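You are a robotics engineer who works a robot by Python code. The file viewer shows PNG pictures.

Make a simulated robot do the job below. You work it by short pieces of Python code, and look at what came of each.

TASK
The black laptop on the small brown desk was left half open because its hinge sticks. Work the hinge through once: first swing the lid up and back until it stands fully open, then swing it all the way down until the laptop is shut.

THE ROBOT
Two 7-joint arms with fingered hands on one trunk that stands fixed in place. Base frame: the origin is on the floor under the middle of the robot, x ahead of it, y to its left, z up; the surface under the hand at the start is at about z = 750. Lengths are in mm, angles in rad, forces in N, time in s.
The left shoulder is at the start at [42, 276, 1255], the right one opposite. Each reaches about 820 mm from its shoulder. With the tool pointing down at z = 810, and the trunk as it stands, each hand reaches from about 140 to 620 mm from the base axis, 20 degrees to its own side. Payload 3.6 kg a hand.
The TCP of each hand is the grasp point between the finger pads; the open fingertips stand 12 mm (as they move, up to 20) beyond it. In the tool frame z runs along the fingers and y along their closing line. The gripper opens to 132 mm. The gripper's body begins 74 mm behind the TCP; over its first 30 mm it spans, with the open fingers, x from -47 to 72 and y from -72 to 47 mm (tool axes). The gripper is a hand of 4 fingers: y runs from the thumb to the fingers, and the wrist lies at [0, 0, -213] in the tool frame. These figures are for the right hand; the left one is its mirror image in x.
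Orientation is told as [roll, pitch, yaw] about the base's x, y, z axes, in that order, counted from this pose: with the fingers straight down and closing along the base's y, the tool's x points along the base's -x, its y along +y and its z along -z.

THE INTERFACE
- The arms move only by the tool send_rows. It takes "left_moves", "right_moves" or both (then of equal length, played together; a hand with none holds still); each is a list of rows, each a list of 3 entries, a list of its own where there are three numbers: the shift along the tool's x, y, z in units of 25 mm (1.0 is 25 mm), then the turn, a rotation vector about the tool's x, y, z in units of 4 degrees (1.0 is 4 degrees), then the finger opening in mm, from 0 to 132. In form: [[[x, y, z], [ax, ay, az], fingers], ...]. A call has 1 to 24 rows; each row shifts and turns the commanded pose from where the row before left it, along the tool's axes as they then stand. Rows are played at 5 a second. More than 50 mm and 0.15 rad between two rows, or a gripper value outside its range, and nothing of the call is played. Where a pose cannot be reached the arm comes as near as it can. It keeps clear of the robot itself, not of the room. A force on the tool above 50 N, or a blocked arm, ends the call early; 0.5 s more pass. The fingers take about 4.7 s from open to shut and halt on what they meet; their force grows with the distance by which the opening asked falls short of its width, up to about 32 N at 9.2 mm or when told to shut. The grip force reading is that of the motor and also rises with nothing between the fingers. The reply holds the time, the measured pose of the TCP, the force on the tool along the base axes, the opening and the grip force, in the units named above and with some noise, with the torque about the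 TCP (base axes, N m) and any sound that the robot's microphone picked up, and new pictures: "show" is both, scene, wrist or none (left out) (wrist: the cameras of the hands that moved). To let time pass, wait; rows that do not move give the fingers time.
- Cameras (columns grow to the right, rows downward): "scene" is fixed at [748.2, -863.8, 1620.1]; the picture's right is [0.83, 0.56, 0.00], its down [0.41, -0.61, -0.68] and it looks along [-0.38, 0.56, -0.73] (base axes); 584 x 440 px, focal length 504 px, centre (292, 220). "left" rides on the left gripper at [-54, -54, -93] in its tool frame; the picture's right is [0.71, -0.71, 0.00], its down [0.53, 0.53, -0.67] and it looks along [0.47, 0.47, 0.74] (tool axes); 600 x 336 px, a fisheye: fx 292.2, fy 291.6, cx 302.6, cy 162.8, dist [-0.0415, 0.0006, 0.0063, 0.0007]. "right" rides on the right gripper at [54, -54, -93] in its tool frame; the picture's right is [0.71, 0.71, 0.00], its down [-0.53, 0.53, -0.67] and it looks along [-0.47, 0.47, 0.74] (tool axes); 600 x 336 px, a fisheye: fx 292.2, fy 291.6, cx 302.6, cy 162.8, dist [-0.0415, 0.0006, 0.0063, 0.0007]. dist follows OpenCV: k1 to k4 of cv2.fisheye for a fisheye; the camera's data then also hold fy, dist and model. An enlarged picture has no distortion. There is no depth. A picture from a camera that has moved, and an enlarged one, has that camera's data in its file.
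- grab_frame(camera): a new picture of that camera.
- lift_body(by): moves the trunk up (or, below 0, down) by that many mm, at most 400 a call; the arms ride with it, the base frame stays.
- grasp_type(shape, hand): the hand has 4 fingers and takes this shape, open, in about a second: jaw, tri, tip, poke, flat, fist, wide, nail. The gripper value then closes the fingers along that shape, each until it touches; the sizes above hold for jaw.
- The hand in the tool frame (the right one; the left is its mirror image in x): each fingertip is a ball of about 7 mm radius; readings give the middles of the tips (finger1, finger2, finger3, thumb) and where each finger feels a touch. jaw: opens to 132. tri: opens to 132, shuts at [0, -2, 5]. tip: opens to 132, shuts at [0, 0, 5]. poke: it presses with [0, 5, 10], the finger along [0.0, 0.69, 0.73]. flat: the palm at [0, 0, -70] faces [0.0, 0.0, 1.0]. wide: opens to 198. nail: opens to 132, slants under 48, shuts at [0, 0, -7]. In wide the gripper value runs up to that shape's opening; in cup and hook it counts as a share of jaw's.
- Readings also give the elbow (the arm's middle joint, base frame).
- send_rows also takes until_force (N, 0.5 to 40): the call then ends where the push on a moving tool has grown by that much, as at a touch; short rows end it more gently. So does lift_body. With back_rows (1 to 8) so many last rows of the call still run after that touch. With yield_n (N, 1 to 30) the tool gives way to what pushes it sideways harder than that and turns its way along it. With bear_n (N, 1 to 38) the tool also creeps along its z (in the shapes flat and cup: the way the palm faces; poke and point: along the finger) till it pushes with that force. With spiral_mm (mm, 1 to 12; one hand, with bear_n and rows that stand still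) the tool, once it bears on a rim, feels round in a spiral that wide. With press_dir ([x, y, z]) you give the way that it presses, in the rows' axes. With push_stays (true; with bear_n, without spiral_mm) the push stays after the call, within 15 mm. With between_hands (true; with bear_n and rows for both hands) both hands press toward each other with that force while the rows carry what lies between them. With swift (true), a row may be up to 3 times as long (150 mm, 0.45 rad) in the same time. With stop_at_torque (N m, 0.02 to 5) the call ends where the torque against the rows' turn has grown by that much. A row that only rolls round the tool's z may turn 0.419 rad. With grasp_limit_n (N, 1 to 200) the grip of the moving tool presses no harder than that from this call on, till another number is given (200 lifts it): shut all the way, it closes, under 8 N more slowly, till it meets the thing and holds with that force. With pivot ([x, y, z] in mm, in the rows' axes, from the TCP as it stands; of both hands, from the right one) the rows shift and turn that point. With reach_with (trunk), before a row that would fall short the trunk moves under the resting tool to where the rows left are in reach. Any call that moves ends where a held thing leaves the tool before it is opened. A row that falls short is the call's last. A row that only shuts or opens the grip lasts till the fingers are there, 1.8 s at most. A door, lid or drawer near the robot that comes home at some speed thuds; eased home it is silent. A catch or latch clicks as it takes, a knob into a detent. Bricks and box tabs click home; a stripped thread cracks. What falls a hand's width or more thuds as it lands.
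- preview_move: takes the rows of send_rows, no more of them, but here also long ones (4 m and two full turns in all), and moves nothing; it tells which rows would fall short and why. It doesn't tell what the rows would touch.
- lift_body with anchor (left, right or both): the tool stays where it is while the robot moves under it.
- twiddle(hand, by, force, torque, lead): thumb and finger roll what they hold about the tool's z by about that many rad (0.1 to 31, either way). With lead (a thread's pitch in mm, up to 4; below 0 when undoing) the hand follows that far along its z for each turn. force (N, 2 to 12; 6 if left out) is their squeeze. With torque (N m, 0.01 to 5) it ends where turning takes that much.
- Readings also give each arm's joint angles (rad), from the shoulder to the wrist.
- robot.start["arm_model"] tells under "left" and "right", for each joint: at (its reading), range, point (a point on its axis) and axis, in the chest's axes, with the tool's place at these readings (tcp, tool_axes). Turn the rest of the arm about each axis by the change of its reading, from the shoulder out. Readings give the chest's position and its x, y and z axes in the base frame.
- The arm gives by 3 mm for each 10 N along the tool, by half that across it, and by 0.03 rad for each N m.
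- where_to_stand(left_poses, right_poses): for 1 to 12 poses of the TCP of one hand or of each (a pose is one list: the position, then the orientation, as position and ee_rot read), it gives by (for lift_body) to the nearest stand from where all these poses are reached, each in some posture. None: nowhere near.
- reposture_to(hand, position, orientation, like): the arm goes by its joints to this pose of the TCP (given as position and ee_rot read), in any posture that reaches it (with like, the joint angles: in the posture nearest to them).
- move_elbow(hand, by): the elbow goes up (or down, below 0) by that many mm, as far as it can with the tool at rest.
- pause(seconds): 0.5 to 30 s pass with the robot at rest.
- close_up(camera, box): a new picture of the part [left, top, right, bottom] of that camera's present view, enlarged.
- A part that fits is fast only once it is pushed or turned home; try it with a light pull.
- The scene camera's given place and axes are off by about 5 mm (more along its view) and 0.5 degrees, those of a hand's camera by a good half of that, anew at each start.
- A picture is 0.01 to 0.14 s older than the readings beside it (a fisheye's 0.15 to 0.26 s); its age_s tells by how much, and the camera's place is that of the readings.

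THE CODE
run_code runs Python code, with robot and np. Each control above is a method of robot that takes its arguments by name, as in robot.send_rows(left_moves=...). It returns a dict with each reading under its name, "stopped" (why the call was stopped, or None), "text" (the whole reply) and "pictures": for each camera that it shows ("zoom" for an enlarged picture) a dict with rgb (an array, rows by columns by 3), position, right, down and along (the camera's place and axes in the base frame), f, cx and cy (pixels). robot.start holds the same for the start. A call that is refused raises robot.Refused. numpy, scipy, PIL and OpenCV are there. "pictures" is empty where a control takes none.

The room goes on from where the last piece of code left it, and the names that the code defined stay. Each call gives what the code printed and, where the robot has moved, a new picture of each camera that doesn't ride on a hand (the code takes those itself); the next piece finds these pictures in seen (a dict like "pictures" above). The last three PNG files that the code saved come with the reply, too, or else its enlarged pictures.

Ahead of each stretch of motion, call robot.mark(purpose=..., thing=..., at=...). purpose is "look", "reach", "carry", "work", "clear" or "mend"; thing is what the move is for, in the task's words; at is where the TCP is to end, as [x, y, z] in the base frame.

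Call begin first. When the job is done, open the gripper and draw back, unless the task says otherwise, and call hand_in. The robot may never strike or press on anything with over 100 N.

Request:
begin()

```text
The code runs in /workdir/runs/start0.
clock: 0.0
left_position: [417.7, -30.5, 1148.7]
left_ee_rot: [0.0, 0.001, -0.001]
left_force: [1.1, -0.1, 0.6]
left_ft_torque: [0.04, 0.0, -0.02]
left_gripper_width: 131.9
left_finger_force: 0.1
left_shape: jaw
left_fingertips: [[-72.8, 0.0, 5.6], [-0.1, 73.0, 4.6], [72.7, -0.1, 5.2], [-0.6, -73.4, 5.6]]
left_joint angles: [1.756, 0.361, -1.175, 1.412, -1.401, 1.7, -0.143]
left_elbow: [348.8, 248.6, 1315.1]
right_position: [335.4, -486.4, 1111.0]
right_ee_rot: [0.001, 0.002, 0.002]
right_force: [0.6, -0.6, 0.3]
right_ft_torque: [0.01, 0.0, -0.02]
right_gripper_width: 132.0
right_finger_force: 0.2
right_shape: jaw
right_fingertips: [[71.9, -0.2, 4.8], [0.1, 71.4, 4.0], [-71.5, 0.4, 5.2], [-0.6, -73.6, 4.5]]
right_joint angles: [0.255, 1.751, -0.084, 1.974, -1.342, 1.639, 2.028]
right_elbow: [66.1, -586.6, 1292.1]
trunk travel left (down, up): [-508.0, 167.0]
chest position: [3.6, 0.1, 1238.7]
chest axes: [[1.0, 0.0, -0.0095], [0.0, 1.0, 0.0001], [0.0095, -0.0001, 1.0]]
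at 0 s; pictures: scene
```

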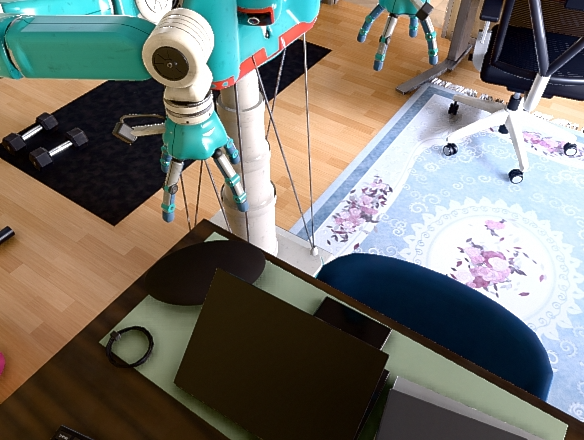

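```python
from PIL import Image
import numpy as np, cv2
print(robot.start.keys())
print(robot.start['arm_model'])
P={}
for c in ['scene','left','right']:
    r=robot.grab_frame(camera=c)
    p=r['pictures'][c]; P[c]=p
    print(c,{k:v for k,v in p.items() if k!='rgb'})
    im=Image.fromarray(p['rgb']); im=im.resize((im.width*2,im.height*2),Image.LANCZOS); im.save(f'{c}0.png')
```

```text
dict_keys(['stopped', 'text', 'clock', 'left_position', 'left_ee_rot', 'left_force', 'left_ft_torque', 'left_gripper_width', 'left_finger_force', 'left_shape', 'left_fingertips', 'left_joint angles', 'left_elbow', 'right_position', 'right_ee_rot', 'right_force', 'right_ft_torque', 'right_gripper_width', 'right_finger_force', 'right_shape', 'right_fingertips', 'right_joint angles', 'right_elbow', 'trunk travel left (down, up)', 'chest position', 'chest axes', 'pictures', 'arm_model'])
{'left': {'at': [1.7565, 0.36076, -1.17478, 1.4111, -1.4015, 1.69925, -0.14277], 'range': [[-1.15192, 2.96706], [-0.40143, 2.56563], [-2.56563, 2.56563], [0.03491, 2.51327], [-2.86234, 2.86234], [-2.00713, 2.00713], [-3.00197, 3.00197]], 'point': [[19.1, 214.7, -4.5], [38.9, 275.7, 18.2], [130.7, 276.0, 36.5], [344.4, 247.8, 81.9], [385.6, 162.0, 99.0], [413.0, -30.2, 124.4], [413.5, -30.3, 69.4]], 'axis': [[0.0002, -0.9554, -0.2955], [-0.1853, -0.2904, 0.9388], [-0.9809, -0.0035, -0.1947], [0.1941, -0.1012, -0.9758], [-0.1399, 0.9817, -0.1296], [0.9898, 0.1423, 0.0094], [-0.0095, 0.0002, 1.0]], 'slides': [False, False, False, False, False, False, False], 'tcp': [415.0, -30.3, -88.5], 'tool_axes': [[-1.0, 0.0001, -0.0095], [0.0001, 1.0, -0.0002], [0.0095, -0.0002, -1.0]]}, 'right': {'at': [0.25429, 1.75004, -0.0843, 1.97449, -1.34216, 1.63817, 2.02772], 'range': [[-1.15192, 2.96706], [-0.40143, 2.56563], [-2.56563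, 2.56563], [0.03491, 2.51327], [-2.86234, 2.86234], [-2.00713, 2.00713], [-3.00197, 3.00197]], 'point': [[19.1, -214.5, -4.5], [24.2, -282.3, -3.9], [27.0, -374.3, 13.2], [62.3, -587.2, 57.6], [156.8, -572.2, 71.3], [332.0, -485.8, 86.1], [332.5, -485.9, 31.1]], 'axis': [[-0.0002, -0.9553, 0.2956], [-0.9677, -0.0743, -0.241], [0.0302, -0.9828, 0.1821], [-0.1681, 0.1746, 0.9702], [0.8942, 0.4412, 0.0755], [-0.4421, 0.8969, -0.0044], [0.0093, -0.0004, -1.0]], 'slides': [False, False, False, False, False, False, False], 'tcp': [333.9, -485.9, -126.8], 'tool_axes': [[-1.0, -0.0011, -0.0093], [-0.0011, 1.0, -0.0004], [0.0093, -0.0004, -1.0]]}}
scene {'position': array([ 748.2, -863.8, 1620.1]), 'right': array([0.8287, 0.5596, 0.    ]), 'down': array([ 0.41  , -0.6072, -0.6806]), 'along': array([-0.3809,  0.5641, -0.7326]), 'f': 503.9, 'cx': 292.0, 'cy': 220.0, 'age_s': 0.089}
left {'position': array([ 471.7,  -85. , 1241.6]), 'right': array([-7.070e-01, -7.072e-01,  7.000e-04]), 'down': array([-0.5252,  0.5258,  0.6691]), 'along': array([-0.4735,  0.4728, -0.7432]), 'f': 292.2, 'cx': 302.6, 'cy': 162.8, 'fy': 291.6, 'dist': array([-0.0415,  0.0006,  0.0063,  0.0007]), 'model': 'fisheye', 'age_s': 0.234}
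right {'position': array([ 283.4, -540.9, 1204.7]), 'right': array([-0.7082,  0.706 ,  0.0015]), 'down': array([0.5264, 0.5266, 0.6674]), 'along': array([ 0.4705,  0.4735, -0.7447]), 'f': 292.2, 'cx': 302.6, 'cy': 162.8, 'fy': 291.6, 'dist': array([-0.0415,  0.0006,  0.0063,  0.0007]), 'model': 'fisheye', 'age_s': 0.227}
at 0 s; pictures: scene0.png, left0.png, right0.png
```

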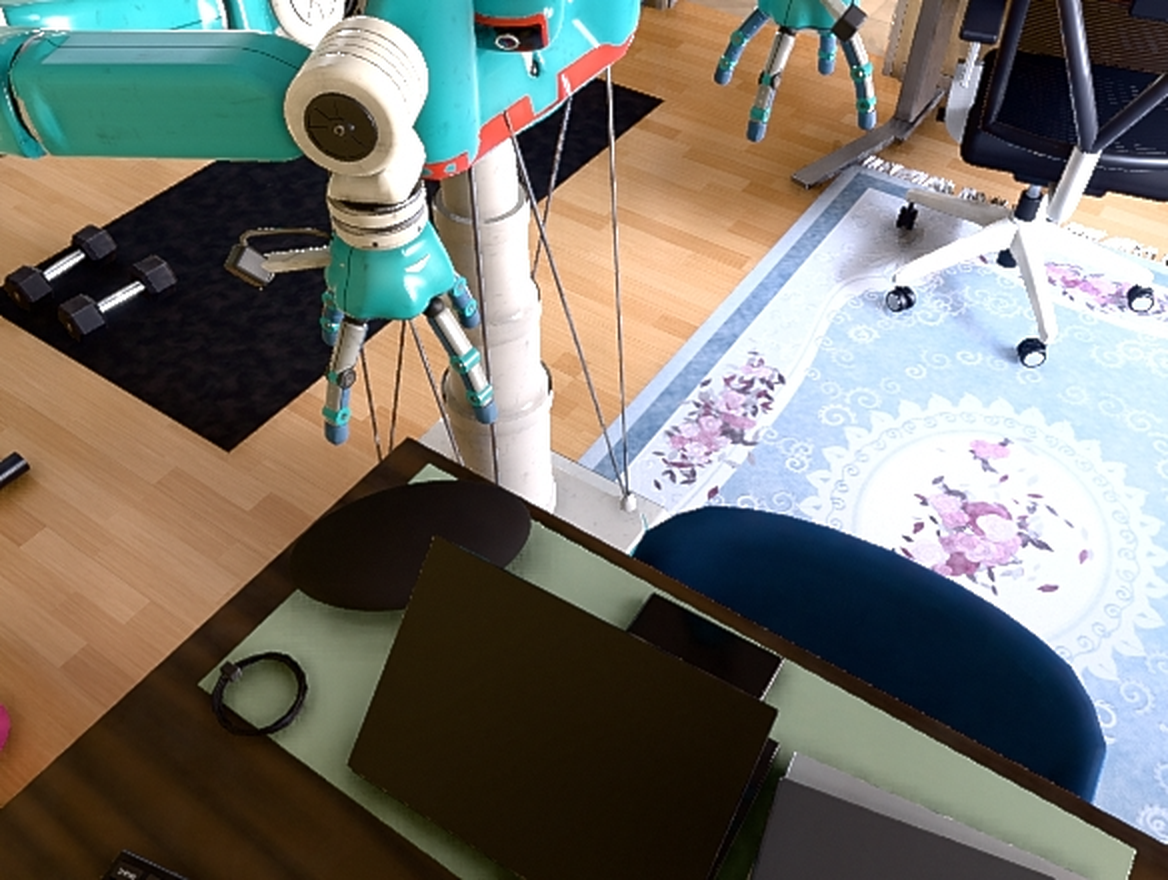

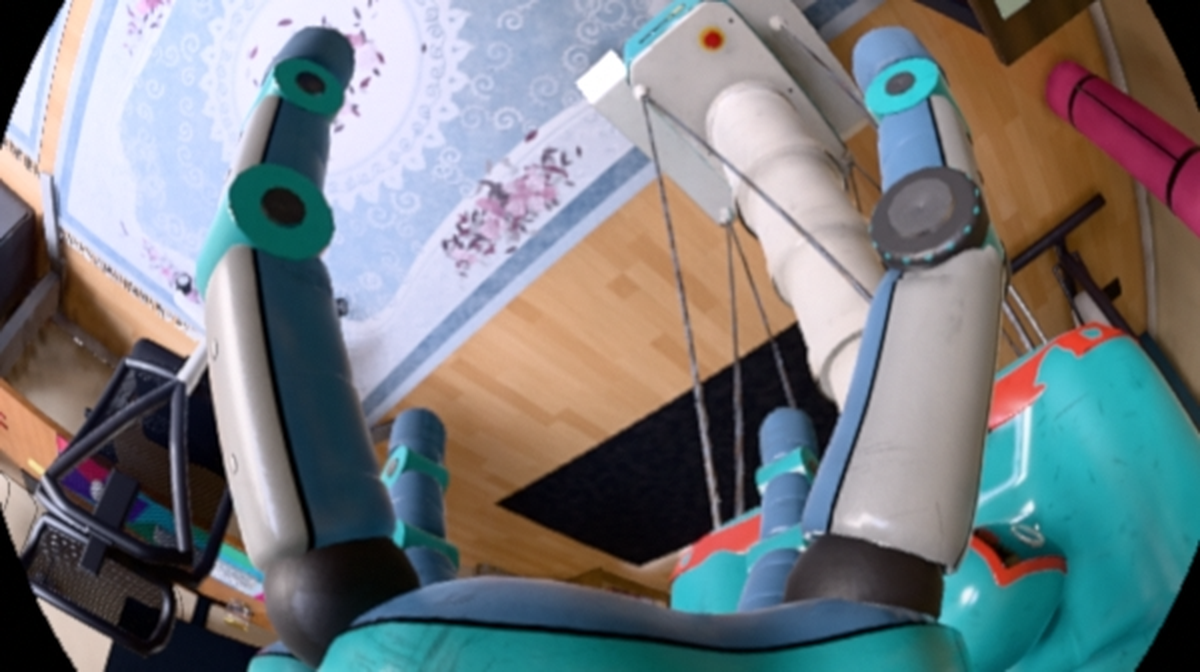

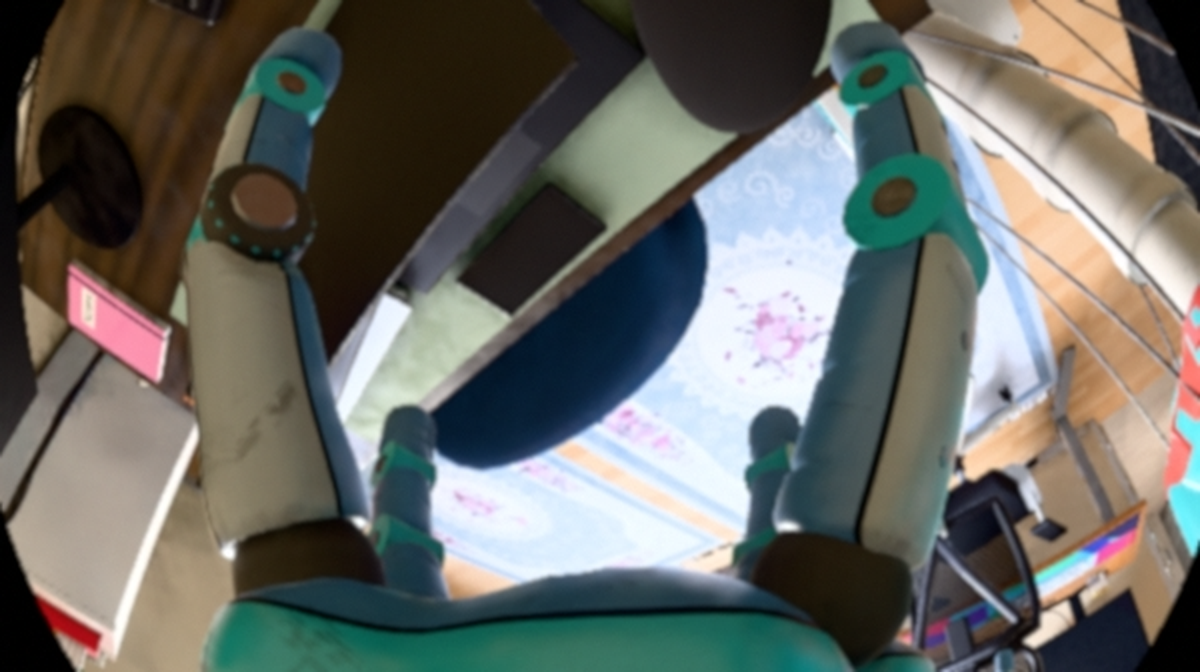

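```python
def gam(rgb,g=0.5):
    return (255*(rgb/255.0)**g).astype(np.uint8)
Z={}
def zoom(cam,box,name,g=0.55):
    r=robot.close_up(camera=cam,box=box)
    p=r['pictures']['zoom']; Z[name]=p
    print(name,p['rgb'].shape,{k:v for k,v in p.items() if k!='rgb'})
    im=Image.fromarray(gam(p['rgb'],g)); im=im.resize((im.width*2,im.height*2),Image.LANCZOS); im.save(name+'.png')
    return p
zoom('scene',[150,240,416,440],'z1')
zoom('scene',[320,330,466,440],'z2')
zoom('right',[140,0,400,200],'z3')
```

```text
z1 (440, 584, 3) {'position': array([ 748.2, -863.8, 1620.1]), 'right': array([0.8287, 0.5596, 0.    ]), 'down': array([ 0.41  , -0.6072, -0.6806]), 'along': array([-0.3809,  0.5641, -0.7326]), 'f': 1106.3, 'cx': 311.8, 'cy': -43.0, 'age_s': 0.089}
z2 (440, 584, 3) {'position': array([ 748.2, -863.8, 1620.1]), 'right': array([0.8287, 0.5596, 0.    ]), 'down': array([ 0.41  , -0.6072, -0.6806]), 'along': array([-0.3809,  0.5641, -0.7326]), 'f': 2015.6, 'cx': -112.0, 'cy': -440.0, 'age_s': 0.089}
z3 (600, 600, 3) {'position': array([ 283.4, -540.9, 1204.7]), 'right': array([-0.7082,  0.706 ,  0.0015]), 'down': array([0.5264, 0.5266, 0.6674]), 'along': array([ 0.4705,  0.4735, -0.7447]), 'f': 526.9, 'cx': 389.4, 'cy': 456.7, 'age_s': 0.227}
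at 0 s; pictures: z1.png, z2.png, z3.png
```

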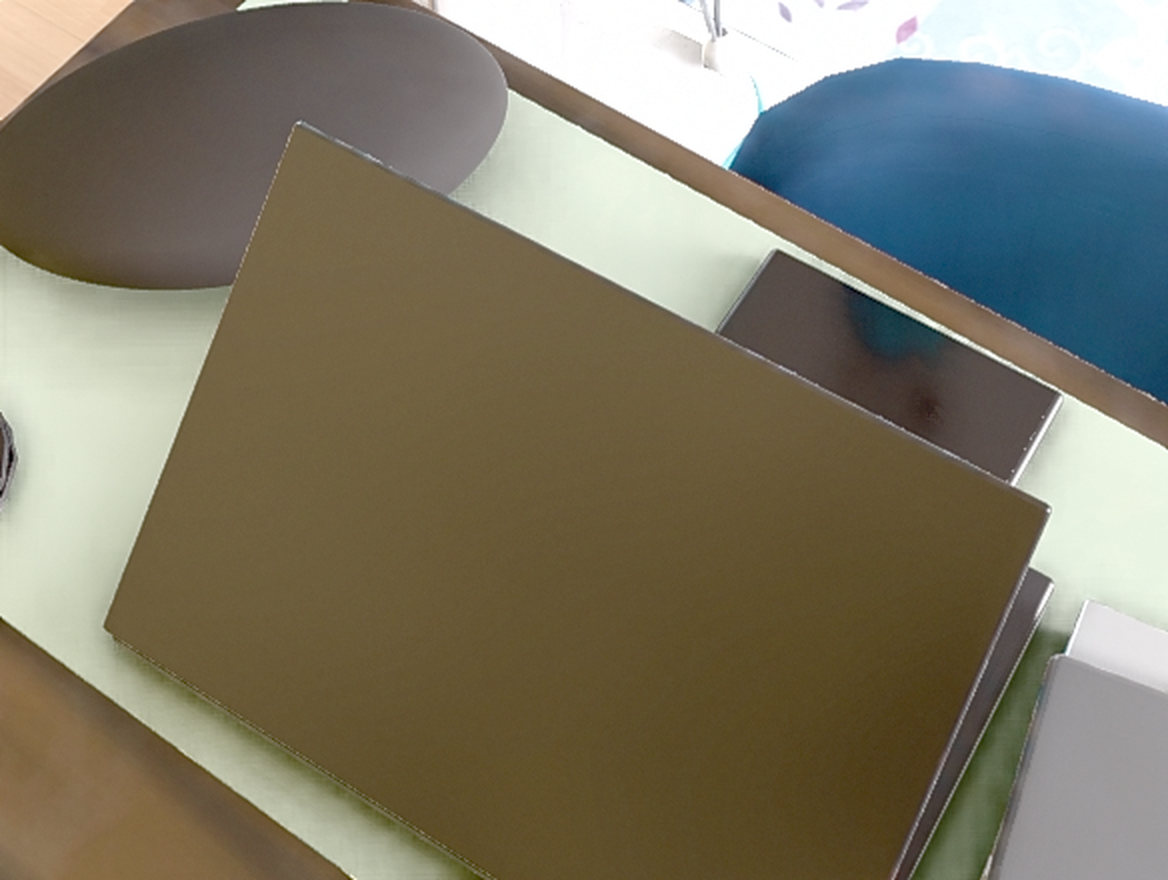

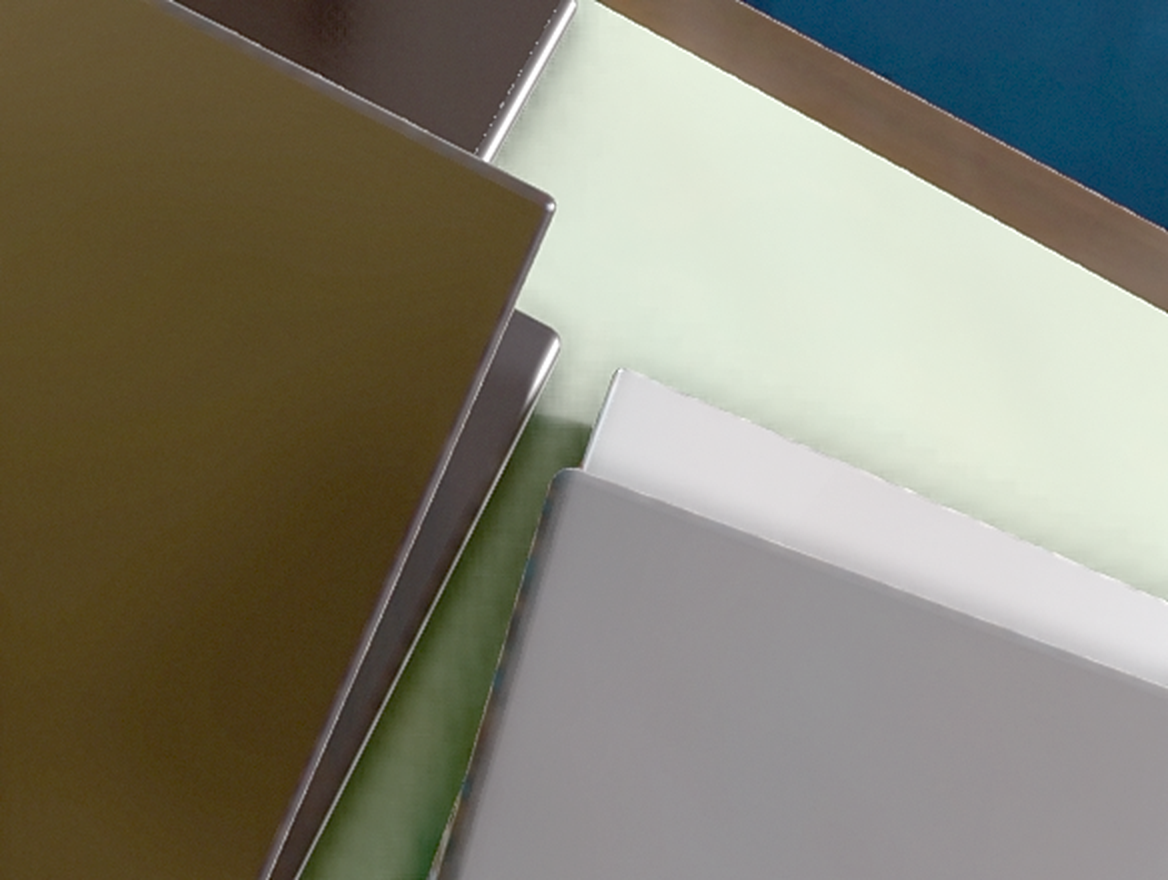

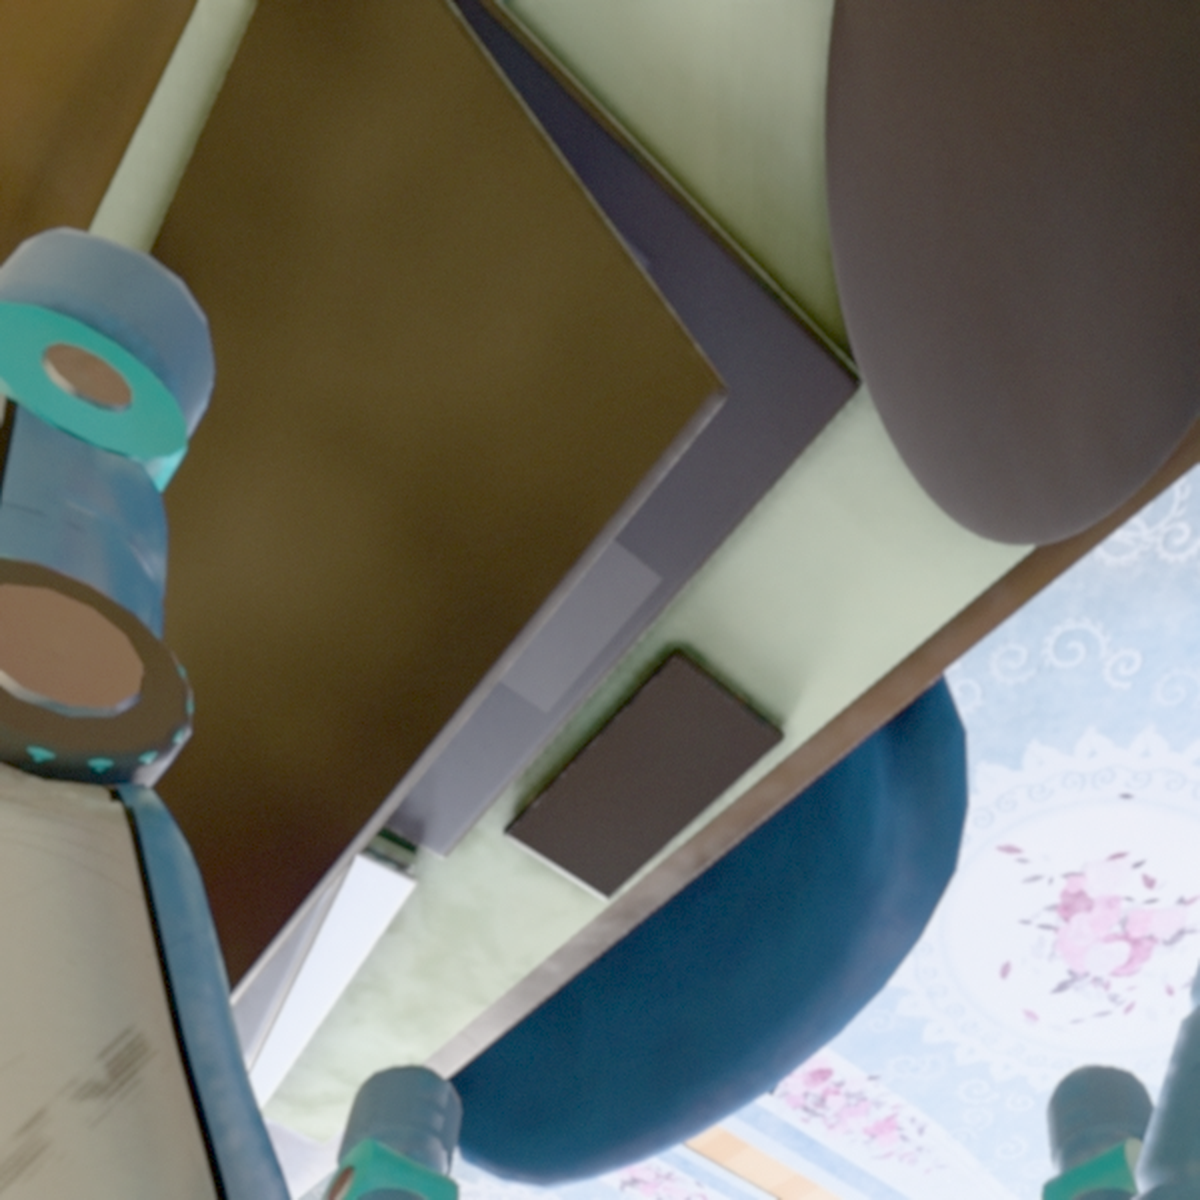

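```python
def ray(p,u,v):
    if p.get('model')=='fisheye':
        K=np.array([[p['f'],0,p['cx']],[0,p['fy'],p['cy']],[0,0,1]])
        x,y=cv2.fisheye.undistortPoints(np.array([[[u,v]]],float),K,np.array(p['dist'],float))[0,0]
    else:
        x=(u-p['cx'])/p['f']; y=(v-p['cy'])/p['f']
    d=x*np.array(p['right'])+y*np.array(p['down'])+np.array(p['along'])
    return np.array(p['position'],float), d/np.linalg.norm(d)
def tri(*rays):
    A=np.zeros((3,3));b=np.zeros(3)
    for o,d in rays:
        M=np.eye(3)-np.outer(d,d);A+=M;b+=M@o
    X=np.linalg.solve(A,b)
    return X,[round(float(np.linalg.norm(np.cross(X-o,d))),1) for o,d in rays]
def onz(r,z):
    o,d=r; return o+d*(z-o[2])/d[2]
def proj(p,X):
    X=np.atleast_2d(np.array(X,float))-p['position']
    c=np.stack([X@p['right'],X@p['down'],X@p['along']],1)
    if p.get('model')=='fisheye':
        r=np.hypot(c[:,0],c[:,1]);th=np.arctan2(r,c[:,2]);k=p['dist']
        td=th*(1+k[0]*th**2+k[1]*th**4+k[2]*th**6+k[3]*th**8)
        return np.stack([p['cx']+p['f']*td*c[:,0]/r,p['cy']+p['fy']*td*c[:,1]/r],1)
    return np.stack([p['cx']+p['f']*c[:,0]/c[:,2],p['cy']+p['f']*c[:,1]/c[:,2]],1)
np.set_printoptions(precision=3,suppress=True)
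R2=lambda n,u,v: ray(Z[n],u/2,v/2)
print('lid top near',tri(R2('z1',299,124),R2('z3',724,390)))
print('base front far',tri(R2('z2',557,338),R2('z3',445,855)))
print('phone',tri(R2('z1',777,250),R2('z3',782,738)),tri(R2('z1',1061,397),R2('z3',608,895)))
print('white',tri(R2('z2',621,370),R2('z3',416,881)))
for z in [750,760,770,780]:
    print(z,'base front near',onz(R2('z3',860,380),z),'hinge near',onz(R2('z1',106,627),z),'bff',onz(R2('z2',557,338),z),onz(R2('z3',445,855),z))
for z in [860,880,900,920]:
    print(z,onz(R2('z2',552,205),z),onz(R2('z1',299,124),z))
```

```text
lid top near (array([ 346.379, -495.993,  929.097]), [0.0, 0.0])
base front far (array([ 660.013, -416.241,  761.998]), [0.2, 0.2])
phone (array([ 480.237, -340.147,  762.475]), [0.2, 0.2]) (array([ 623.418, -334.09 ,  758.427]), [0.4, 0.4])
white (array([ 676.443, -420.695,  773.251]), [0.5, 0.5])
750 base front near [ 346.196 -431.11   750.   ] hinge near [ 343.606 -646.692  750.   ] bff [ 658.736 -410.262  750.   ] [ 670.371 -412.607  750.   ]
760 base front near [ 344.815 -433.524  760.   ] hinge near [ 348.256 -649.187  760.   ] bff [ 659.764 -415.475  760.   ] [ 661.861 -415.429  760.   ]
770 base front near [ 343.433 -435.939  770.   ] hinge near [ 352.906 -651.682  770.   ] bff [ 660.793 -420.687  770.   ] [ 653.35 -418.25  770.  ]
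780 base front near [ 342.052 -438.354  780.   ] hinge near [ 357.556 -654.178  780.   ] bff [ 661.821 -425.9    780.   ] [ 644.84  -421.072  780.   ]
860 [ 656.05  -441.833  860.   ] [ 306.21  -459.174  860.   ]
880 [ 658.474 -452.936  880.   ] [ 317.84 -469.82  880.  ]
900 [ 660.899 -464.039  900.   ] [ 329.47  -480.467  900.   ]
920 [ 663.324 -475.142  920.   ] [ 341.099 -491.114  920.   ]
at 0 s; pictures: none, as the robot has not moved
```

```python
zoom('right',[0,0,160,200],'z4',0.5)
zoom('scene',[150,350,248,424],'z5',0.5)
zoom('scene',[20,220,290,440],'z6',0.5)
for n,(u,v) in dict(lampbase=(45,88),pink=(58,160),calc=(95,5)).items():
    print(n,onz(ray(P['right'],u,v),755))
for n,(u,v) in dict(coil=(129,346),calc=(62,428),corner=(204,219),ell_l=(145,285),ell_r=(266,258),ell_c=(205,272)).items():
    print(n,onz(ray(P['scene'],u,v),750),onz(ray(P['scene'],u,v),780))
```

```text
z4 (600, 600, 3) {'position': array([ 283.4, -540.9, 1204.7]), 'right': array([-0.708,  0.706,  0.002]), 'down': array([0.526, 0.527, 0.667]), 'along': array([ 0.47 ,  0.473, -0.745]), 'f': 252.7, 'cx': 541.7, 'cy': 541.7, 'age_s': 0.227}
z5 (440, 584, 3) {'position': array([ 748.2, -863.8, 1620.1]), 'right': array([0.829, 0.56 , 0.   ]), 'down': array([ 0.41 , -0.607, -0.681]), 'along': array([-0.381,  0.564, -0.733]), 'f': 2996.1, 'cx': 845.0, 'cy': -773.0, 'age_s': 0.089}
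z6 (440, 584, 3) {'position': array([ 748.2, -863.8, 1620.1]), 'right': array([0.829, 0.56 , 0.   ]), 'down': array([ 0.41 , -0.607, -0.681]), 'along': array([-0.381,  0.564, -0.733]), 'f': 1007.8, 'cx': 566.0, 'cy': 0.0, 'age_s': 0.089}
lampbase [ 825.387 -842.95   755.   ]
pink [1049.994 -752.328  755.   ]
calc [ 562.043 -782.2    755.   ]
coil [ 221.538 -640.92   750.   ] [ 239.697 -648.605  780.   ]
calc [ 241.774 -813.977  750.   ] [ 259.235 -815.695  780.   ]
corner [ 121.804 -307.438  750.   ] [ 143.401 -326.621  780.   ]
ell_l [ 143.914 -521.733  750.   ] [ 164.749 -533.527  780.   ]
ell_r [ 312.287 -320.562  750.   ] [ 327.317 -339.292  780.   ]
ell_c [ 226.176 -425.059  750.   ] [ 244.174 -440.186  780.   ]
at 0 s; pictures: z4.png, z5.png, z6.png
```

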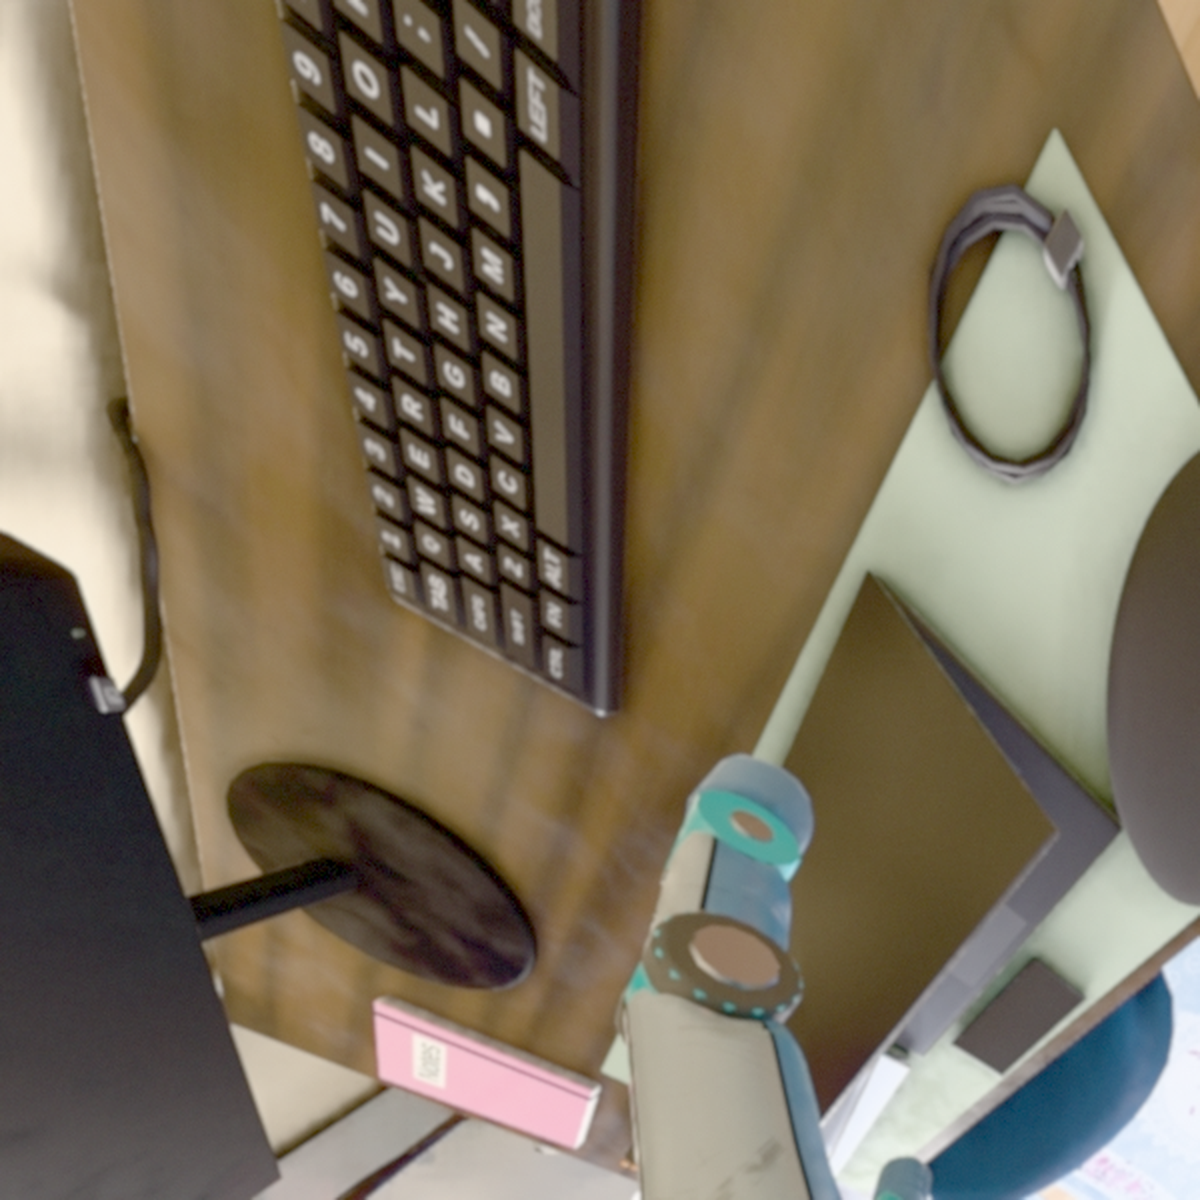

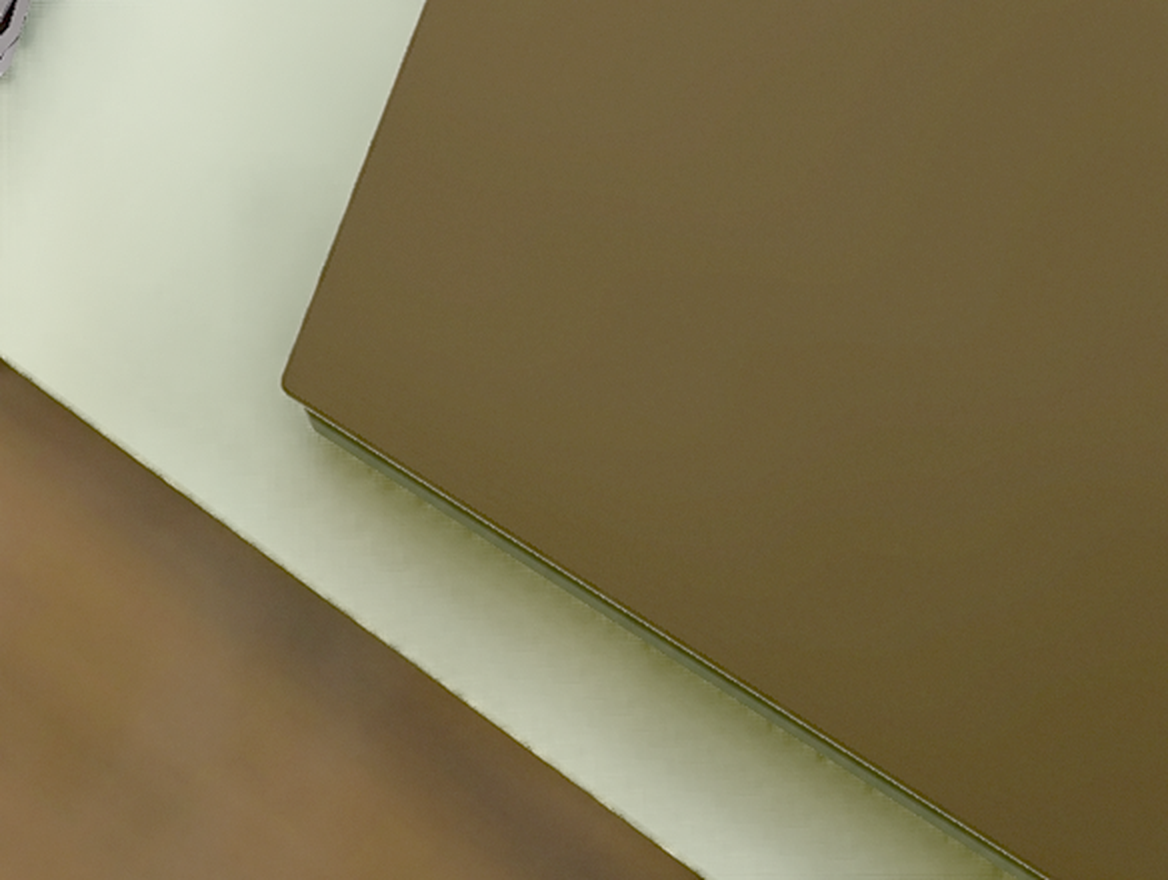

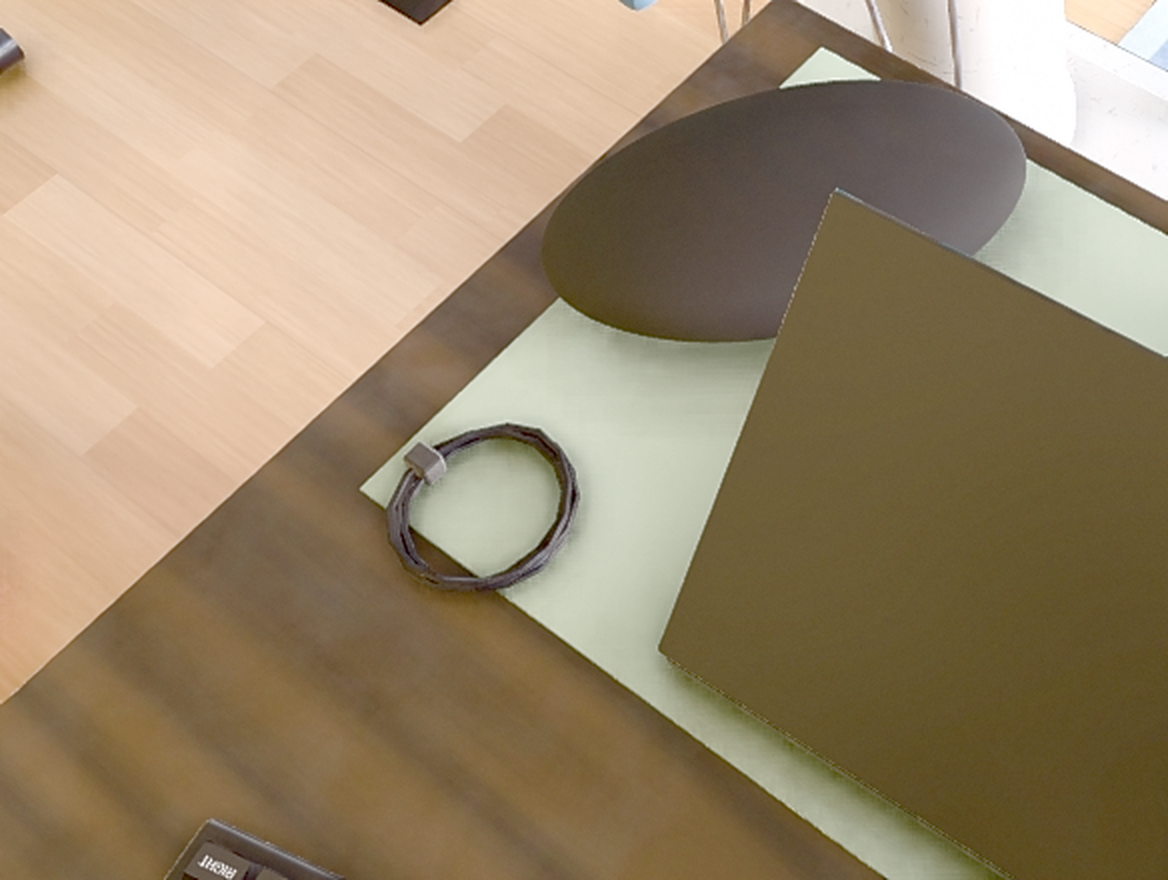

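```python
print('hinge near',tri(R2('z5',283,386),R2('z4',869,572)))
print('mat corner',tri(R2('z6',360,489),R2('z4',1055,128)))
print('lid top near',tri(R2('z6',835,190),R2('z4',1056,832)))
sb=onz(R2('z4',352,878),762);print('stem base',sb)
o,d=R2('z4',195,918)
for z in [820,850,880,900,920]: print(z,onz((o,d),z),'near corner',onz(R2('z4',75,575),z),'far',onz(R2('z4',278,1180),z))
print('kbd',onz(R2('z4',610,712),765),onz(R2('z4',392,597),765),onz(R2('z6',212,821),765))
print('desk far edge',onz(R2('z4',72,0),750),onz(R2('z4',195,880),750))
```

```text
hinge near (array([ 354.782, -651.509,  772.592]), [1.8, 1.8])
mat corner (array([ 173.421, -667.884,  755.772]), [1.9, 1.9])
lid top near (array([ 346.338, -496.678,  930.64 ]), [0.1, 0.1])
stem base [ 840.608 -872.332  762.   ]
820 [ 898.086 -915.284  820.   ] near corner [ 650.467 -938.021  820.   ] far [1338.839 -882.999  820.   ]
850 [ 850.151 -886.088  850.   ] near corner [ 621.842 -907.053  850.   ] far [1256.533 -856.322  850.   ]
880 [ 802.216 -856.893  880.   ] near corner [ 593.217 -876.084  880.   ] far [1174.227 -829.644  880.   ]
900 [ 770.259 -837.429  900.   ] near corner [ 574.134 -855.438  900.   ] far [1119.356 -811.858  900.   ]
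920 [ 738.303 -817.965  920.   ] near corner [ 555.051 -834.792  920.   ] far [1064.485 -794.073  920.   ]
kbd [ 549.032 -745.283  765.   ] [ 578.649 -857.169  765.   ] [ 246.779 -811.85   765.   ]
desk far edge [ 441.897 -972.6    750.   ] [ 956.334 -979.271  750.   ]
at 0 s; pictures: none, as the robot has not moved
```

```python
zoom('scene',[100,80,290,230],'h1',0.8)
zoom('scene',[330,0,460,90],'h2',0.8)
from scipy.spatial.transform import Rotation as Rot
from scipy.optimize import least_squares
AM=robot.start['arm_model']['right']
q0=np.array(AM['at']); rng=np.array(AM['range']); pts=np.array(AM['point']); axs=np.array(AM['axis']); axs/=np.linalg.norm(axs,axis=1)[:,None]
Cp=np.array(robot.start['chest position']); Ca=np.array(robot.start['chest axes']).T
def fk(q,dz=0,allp=False):
    R=np.eye(3);t=np.zeros(3);J=[]
    for i in range(7):
        J.append(R@pts[i]+t)
        Ri=Rot.from_rotvec(axs[i]*(q[i]-q0[i])).as_matrix()
        t=t+R@(pts[i]-Ri@pts[i]);R=R@Ri
    p=R@np.array(AM['tcp'])+t; Rt=R@np.array(AM['tool_axes']).T
    o=Cp+[0,0,dz]
    if allp: return [Ca@j+o for j in J]
    return Ca@p+o,Ca@Rt
print(fk(q0)); print(np.array(fk(q0,allp=True)))
R0=np.diag([-1.,1,-1])
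def rpy2R(r): return Rot.from_euler('xyz',r).as_matrix()@R0
def R2rpy(R): return Rot.from_matrix(R@R0.T).as_euler('xyz')
def ik(p,R,qi,dz=0):
    def f(q):
        pp,RR=fk(q,dz)
        return np.r_[pp-p,200*Rot.from_matrix(RR@R.T).as_rotvec(),0.3*(q-qi)]
    s=least_squares(f,np.clip(qi,rng[:,0]+1e-3,rng[:,1]-1e-3),bounds=(rng[:,0],rng[:,1]))
    return s.x,np.linalg.norm(s.fun[:6])
```

```text
h1 (440, 584, 3) {'position': array([ 748.2, -863.8, 1620.1]), 'right': array([0.829, 0.56 , 0.   ]), 'down': array([ 0.41 , -0.607, -0.681]), 'along': array([-0.381,  0.564, -0.733]), 'f': 1478.1, 'cx': 576.5, 'cy': 410.7, 'age_s': 0.089}
h2 (440, 584, 3) {'position': array([ 748.2, -863.8, 1620.1]), 'right': array([0.829, 0.56 , 0.   ]), 'down': array([ 0.41 , -0.607, -0.681]), 'along': array([-0.381,  0.564, -0.733]), 'f': 2263.7, 'cx': -170.7, 'cy': 988.3, 'age_s': 0.089}
(array([ 336.295, -485.787, 1108.679]), array([[-1.   , -0.001, -0.   ],
       [-0.001,  1.   , -0.   ],
       [ 0.   , -0.   , -1.   ]]))
[[  22.657 -214.4   1233.997]
 [  27.763 -282.2   1234.542]
 [  30.725 -374.201 1251.606]
 [  66.447 -587.106 1295.649]
 [ 161.077 -572.107 1308.453]
 [ 336.418 -485.709 1321.597]
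 [ 336.395 -485.803 1266.593]]
at 0 s; pictures: h1.png, h2.png
```

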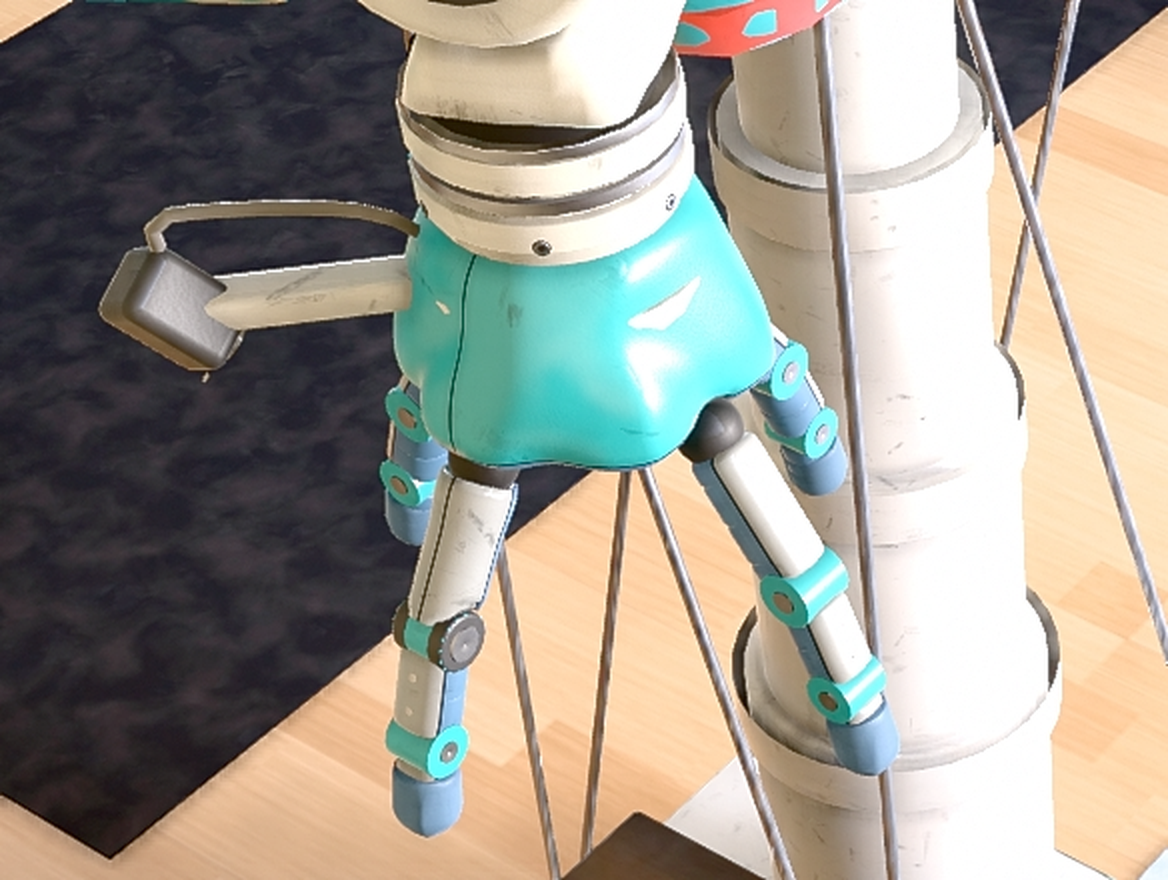

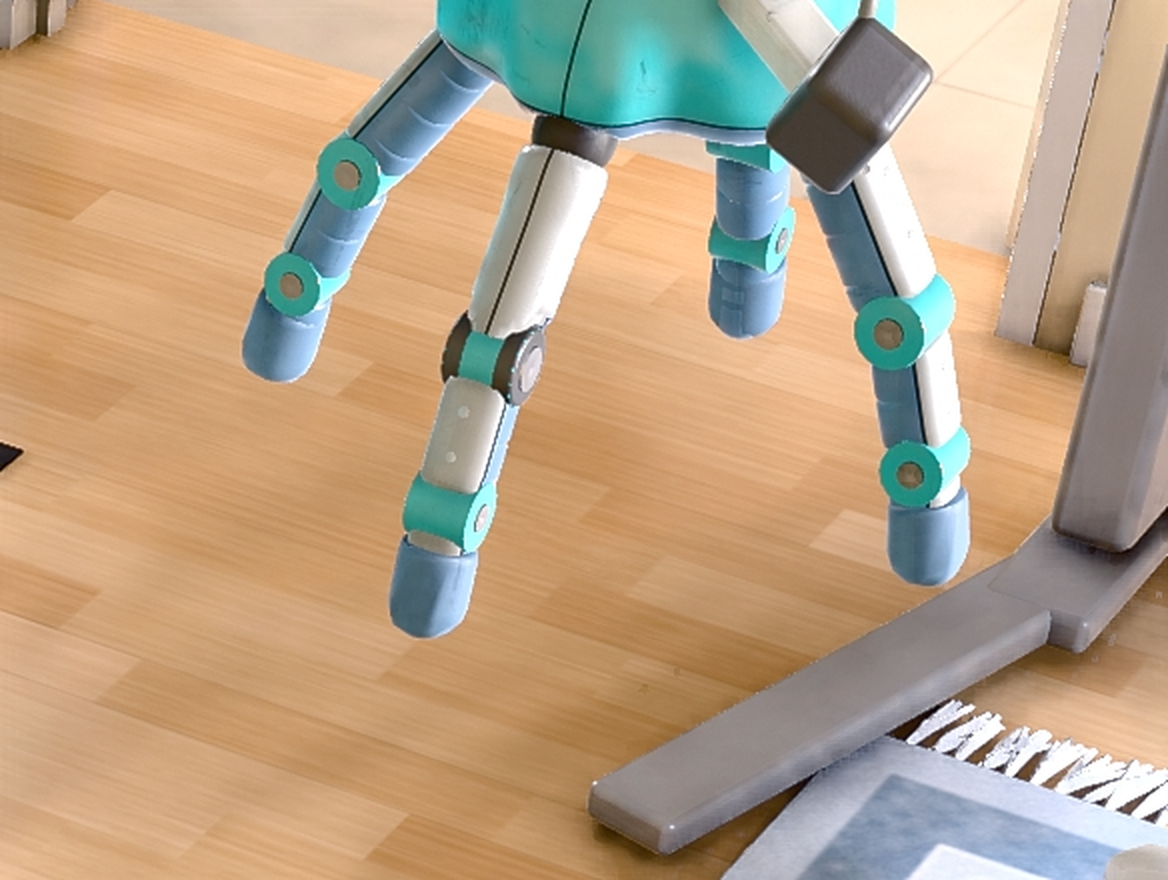

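```python
S=robot.start
pR=np.array(S['right_position']);RR_=rpy2R(S['right_ee_rot'])
pL=np.array(S['left_position']);RL_=rpy2R(S['left_ee_rot'])
print(2*proj(Z['h1'],pR+np.array(S['right_fingertips'])@RR_.T))
print(2*proj(Z['h2'],pL+np.array(S['left_fingertips'])@RL_.T))
def ony(r,y):
    o,d=r; return o+d*(y-o[1])/d[1]
for uv in [(712,428),(805,588),(847,690),(868,745)]:
    print(ony(R2('h1',*uv),pR[1])-pR)
for uv in [(905,321),(924,461),(930,549)]:
    print(ony(R2('h2',*uv),pL[1])-pL)
```

```text
[[424.461 523.3  ]
 [810.35  472.913]
 [860.104 742.174]
 [433.653 805.419]]
[[905.358 561.186]
 [730.623 315.078]
 [273.728 361.776]
 [418.942 613.791]]
[36.972  0.    77.516]
[59.82   0.    40.004]
[69.561  0.    11.944]
[74.482  0.    -4.067]
[62.228  0.    42.684]
[72.031  0.    16.075]
[77.177  0.    -1.521]
at 0 s; pictures: none, as the robot has not moved
```

```python
D=np.deg2rad
class Lap: pass
L=Lap(); L.yaw=D(3.05); L.H=np.array([355.2,-650.,769.]); L.W=317; L.len=221; L.tin=-1.0; L.tout=4.5
def frame(th):
    e=np.array([np.cos(L.yaw),np.sin(L.yaw),0]); f=np.array([-e[1],e[0],0]); z=np.array([0,0,1.])
    t=D(th); return e,np.cos(t)*f+np.sin(t)*z,-np.sin(t)*f+np.cos(t)*z
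def lidpt(th,a,r,h):
    e,u,n=frame(th); return L.H+a*e+r*u+h*n
def handR(th,psi,phi):
    e,u,n=frame(th); ps,ph=D(psi),D(phi)
    l=np.cos(ps)*e+np.sin(ps)*u; z0=np.sin(ps)*e-np.cos(ps)*u
    z=np.cos(ph)*z0+np.sin(ph)*n; s=np.cos(ph)*n-np.sin(ph)*z0
    return np.stack([(s-l)/2**.5,(-s-l)/2**.5,z],1)
FJ=np.array([[35,-76],[59,-40],[69,-13],[73,5.]]); FD=np.array([[1,0],[0,1],[-1,0],[0,-1.]])
def finger(i,w):
    v=FJ-FJ[0]; Ln=np.linalg.norm(v[-1]); a=np.arcsin((w/2+7-35)/Ln)-np.arcsin(v[-1,0]/Ln)
    c,s=np.cos(a),np.sin(a); J=FJ[0]+np.stack([c*v[:,0]+s*v[:,1],-s*v[:,0]+c*v[:,1]],1)
    t=np.linspace(0,3,31); r=np.interp(t,range(4),J[:,0]); z=np.interp(t,range(4),J[:,1])
    return np.c_[r[:,None]*FD[i],z],np.interp(t,range(4),[9,8.5,7.5,7])
def sdlid(X,th):
    e,u,n=frame(th); Y=(np.atleast_2d(X)-L.H)@np.stack([e,u,n],1)
    c=np.array([L.W/2,L.len/2,(L.tin+L.tout)/2]); h=np.array([L.W/2,L.len/2,(L.tout-L.tin)/2])
    q=np.abs(Y-c)-h; return np.linalg.norm(np.maximum(q,0),axis=1)+np.minimum(q.max(1),0)
an=np.linspace(0,2*np.pi,24,endpoint=False)
BODY=np.vstack([np.c_[r*np.cos(an),r*np.sin(an),np.full(24,z)] for r,z in [(20,-70),(45,-72),(47,-90),(42,-120),(42,-160),(50,-213)]])
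def clear(p,R,w,th):
    out=[]
    for i in range(4):
        X,r=finger(i,w); out.append((sdlid(p+X@R.T,th)-r).min())
    out.append(sdlid(p+BODY@R.T,th).min()); out.append(sdlid(p+R@np.array([58,-58,-100]),th)[0]-22)
    return np.array(out)
def pose_tip(i,w,R,X): return X-R@finger(i,w)[0][-1]
print(lidpt(45,0,L.len,L.tout),lidpt(45,L.W,L.len,L.tout),lidpt(45,0,0,L.tout),lidpt(0,0,L.len,L.tin))
for dz in [0,-100]:
    print('dz',dz); q=q0.copy()
    for th,psi,phi in [(45,30,0),(70,38,8),(90,44,18),(110,50,30),(120,52,36),(130,54,43),(135,55,47),(140,55,52)]:
        R=handR(th,psi,phi); p=pose_tip(1,60,R,lidpt(th,115,L.len-18,L.tin-7))
        q,err=ik(p,R,q,dz); print('open',th,p.round(),q.round(2),round(err,1),clear(p,R,60,th).round())
    for th,psi,phi,a in [(120,52,28,115),(125,52,30,115),(130,54,30,100),(135,55,30,80)]:
        R=handR(th,psi,phi); p=pose_tip(0,60,R,lidpt(th,a,L.len-18,L.tout+17))
        q,err=ik(p,R,q,dz); print('close',th,p.round(),q.round(2),round(err,1),clear(p,R,60,th).round())
```

```text
[ 347.055 -497.128  928.453] [ 663.606 -480.261  928.453] [ 355.369 -653.177  772.182] [ 343.441 -429.313  768.   ]
dz 0
open 45 [ 478. -495.  943.] [ 0.57  1.24 -0.93  1.97 -2.86  1.5   1.49] 0.0 [ 33.  -0.   4.  34.  47. 112.]
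open 70 [ 477. -579.  993.] [ 0.44  1.63 -0.8   1.92 -2.53  0.87  1.6 ] 0.0 [ 31.   0.   9.  37.  40. 104.]
open 90 [ 475. -656. 1005.] [ 0.38  1.74 -0.82  1.68 -2.23  0.47  1.56] 0.0 [25.  0. 13. 41. 34. 94.]
open 110 [ 473. -733.  991.] [ 0.29  1.64 -0.7   1.33 -1.6   0.38  1.06] 0.0 [17. -0. 16. 44. 33. 81.]
open 120 [ 472. -768.  974.] [ 0.31  1.51 -0.6   1.08 -1.38  0.51  0.81] 0.0 [13.  0. 17. 45. 36. 77.]
open 130 [ 471. -800.  952.] [ 0.45  1.36 -0.59  0.76 -1.32  0.68  0.66] 0.0 [ 9. -0. 18. 45. 41. 73.]
open 135 [ 471. -814.  939.] [ 0.58  1.27 -0.6   0.51 -1.32  0.77  0.56] 0.0 [ 7.  0. 19. 45. 44. 73.]
open 140 [ 471. -827.  926.] [ 0.84  1.19 -1.41  0.19 -0.6   0.77  0.38] 7.9 [ 5. -0. 19. 45. 50. 75.]
close 120 [ 492. -748.  966.] [ 0.7   1.55 -1.27  1.   -0.54  0.42  0.22] 0.0 [-6. 17. 18. 22. 27. 59.]
close 125 [ 494. -764.  956.] [ 0.71  1.45 -1.23  0.78 -0.49  0.57  0.18] 0.0 [-7. 16. 17. 22. 29. 59.]
close 130 [ 479. -781.  945.] [ 0.66  1.36 -1.15  0.54 -0.39  0.74  0.07] 0.0 [-7. 16. 18. 23. 27. 56.]
close 135 [ 459. -797.  933.] [ 0.72  1.23 -1.45  0.19 -0.01  0.96 -0.05] 5.8 [-8. 16. 18. 23. 26. 55.]
dz -100
open 45 [ 478. -495.  943.] [ 0.64  1.35 -0.74  2.11 -2.66  1.63  1.36] 0.0 [ 33.  -0.   4.  34.  47. 112.]
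open 70 [ 477. -579.  993.] [ 0.52  1.8  -0.67  1.97 -2.22  0.94  1.43] 0.0 [ 31.   0.   9.  37.  40. 104.]
open 90 [ 475. -656. 1005.] [ 0.46  1.92 -0.75  1.72 -1.85  0.56  1.28] 0.0 [25.  0. 13. 41. 34. 94.]
open 110 [ 473. -733.  991.] [ 0.4   1.83 -0.72  1.39 -1.39  0.5   0.97] 0.0 [17. -0. 16. 44. 33. 81.]
open 120 [ 472. -768.  974.] [ 0.43  1.71 -0.69  1.17 -1.26  0.62  0.84] 0.0 [13.  0. 17. 45. 36. 77.]
open 130 [ 471. -800.  952.] [ 0.55  1.57 -0.7   0.9  -1.25  0.77  0.78] 0.0 [ 9. -0. 18. 45. 41. 73.]
open 135 [ 471. -814.  939.] [ 0.65  1.49 -0.72  0.73 -1.28  0.86  0.74] 0.0 [ 7.  0. 19. 45. 44. 73.]
open 140 [ 471. -827.  926.] [ 0.82  1.36 -0.77  0.43 -1.34  0.97  0.64] 0.0 [ 5. -0. 19. 45. 50. 75.]
close 120 [ 492. -748.  966.] [ 0.45  1.64 -0.65  1.09 -1.08  0.66  0.63] 0.0 [-6. 17. 18. 22. 27. 59.]
close 125 [ 494. -764.  956.] [ 0.53  1.55 -0.65  0.91 -1.06  0.78  0.55] 0.0 [-7. 16. 17. 22. 29. 59.]
close 130 [ 479. -781.  945.] [ 0.51  1.5  -0.58  0.76 -0.96  0.87  0.44] 0.0 [-7. 16. 18. 23. 27. 56.]
close 135 [ 459. -797.  933.] [ 0.54  1.43 -0.55  0.54 -0.9   1.01  0.32] 0.0 [-8. 16. 18. 23. 26. 55.]
at 0 s; pictures: none, as the robot has not moved
```

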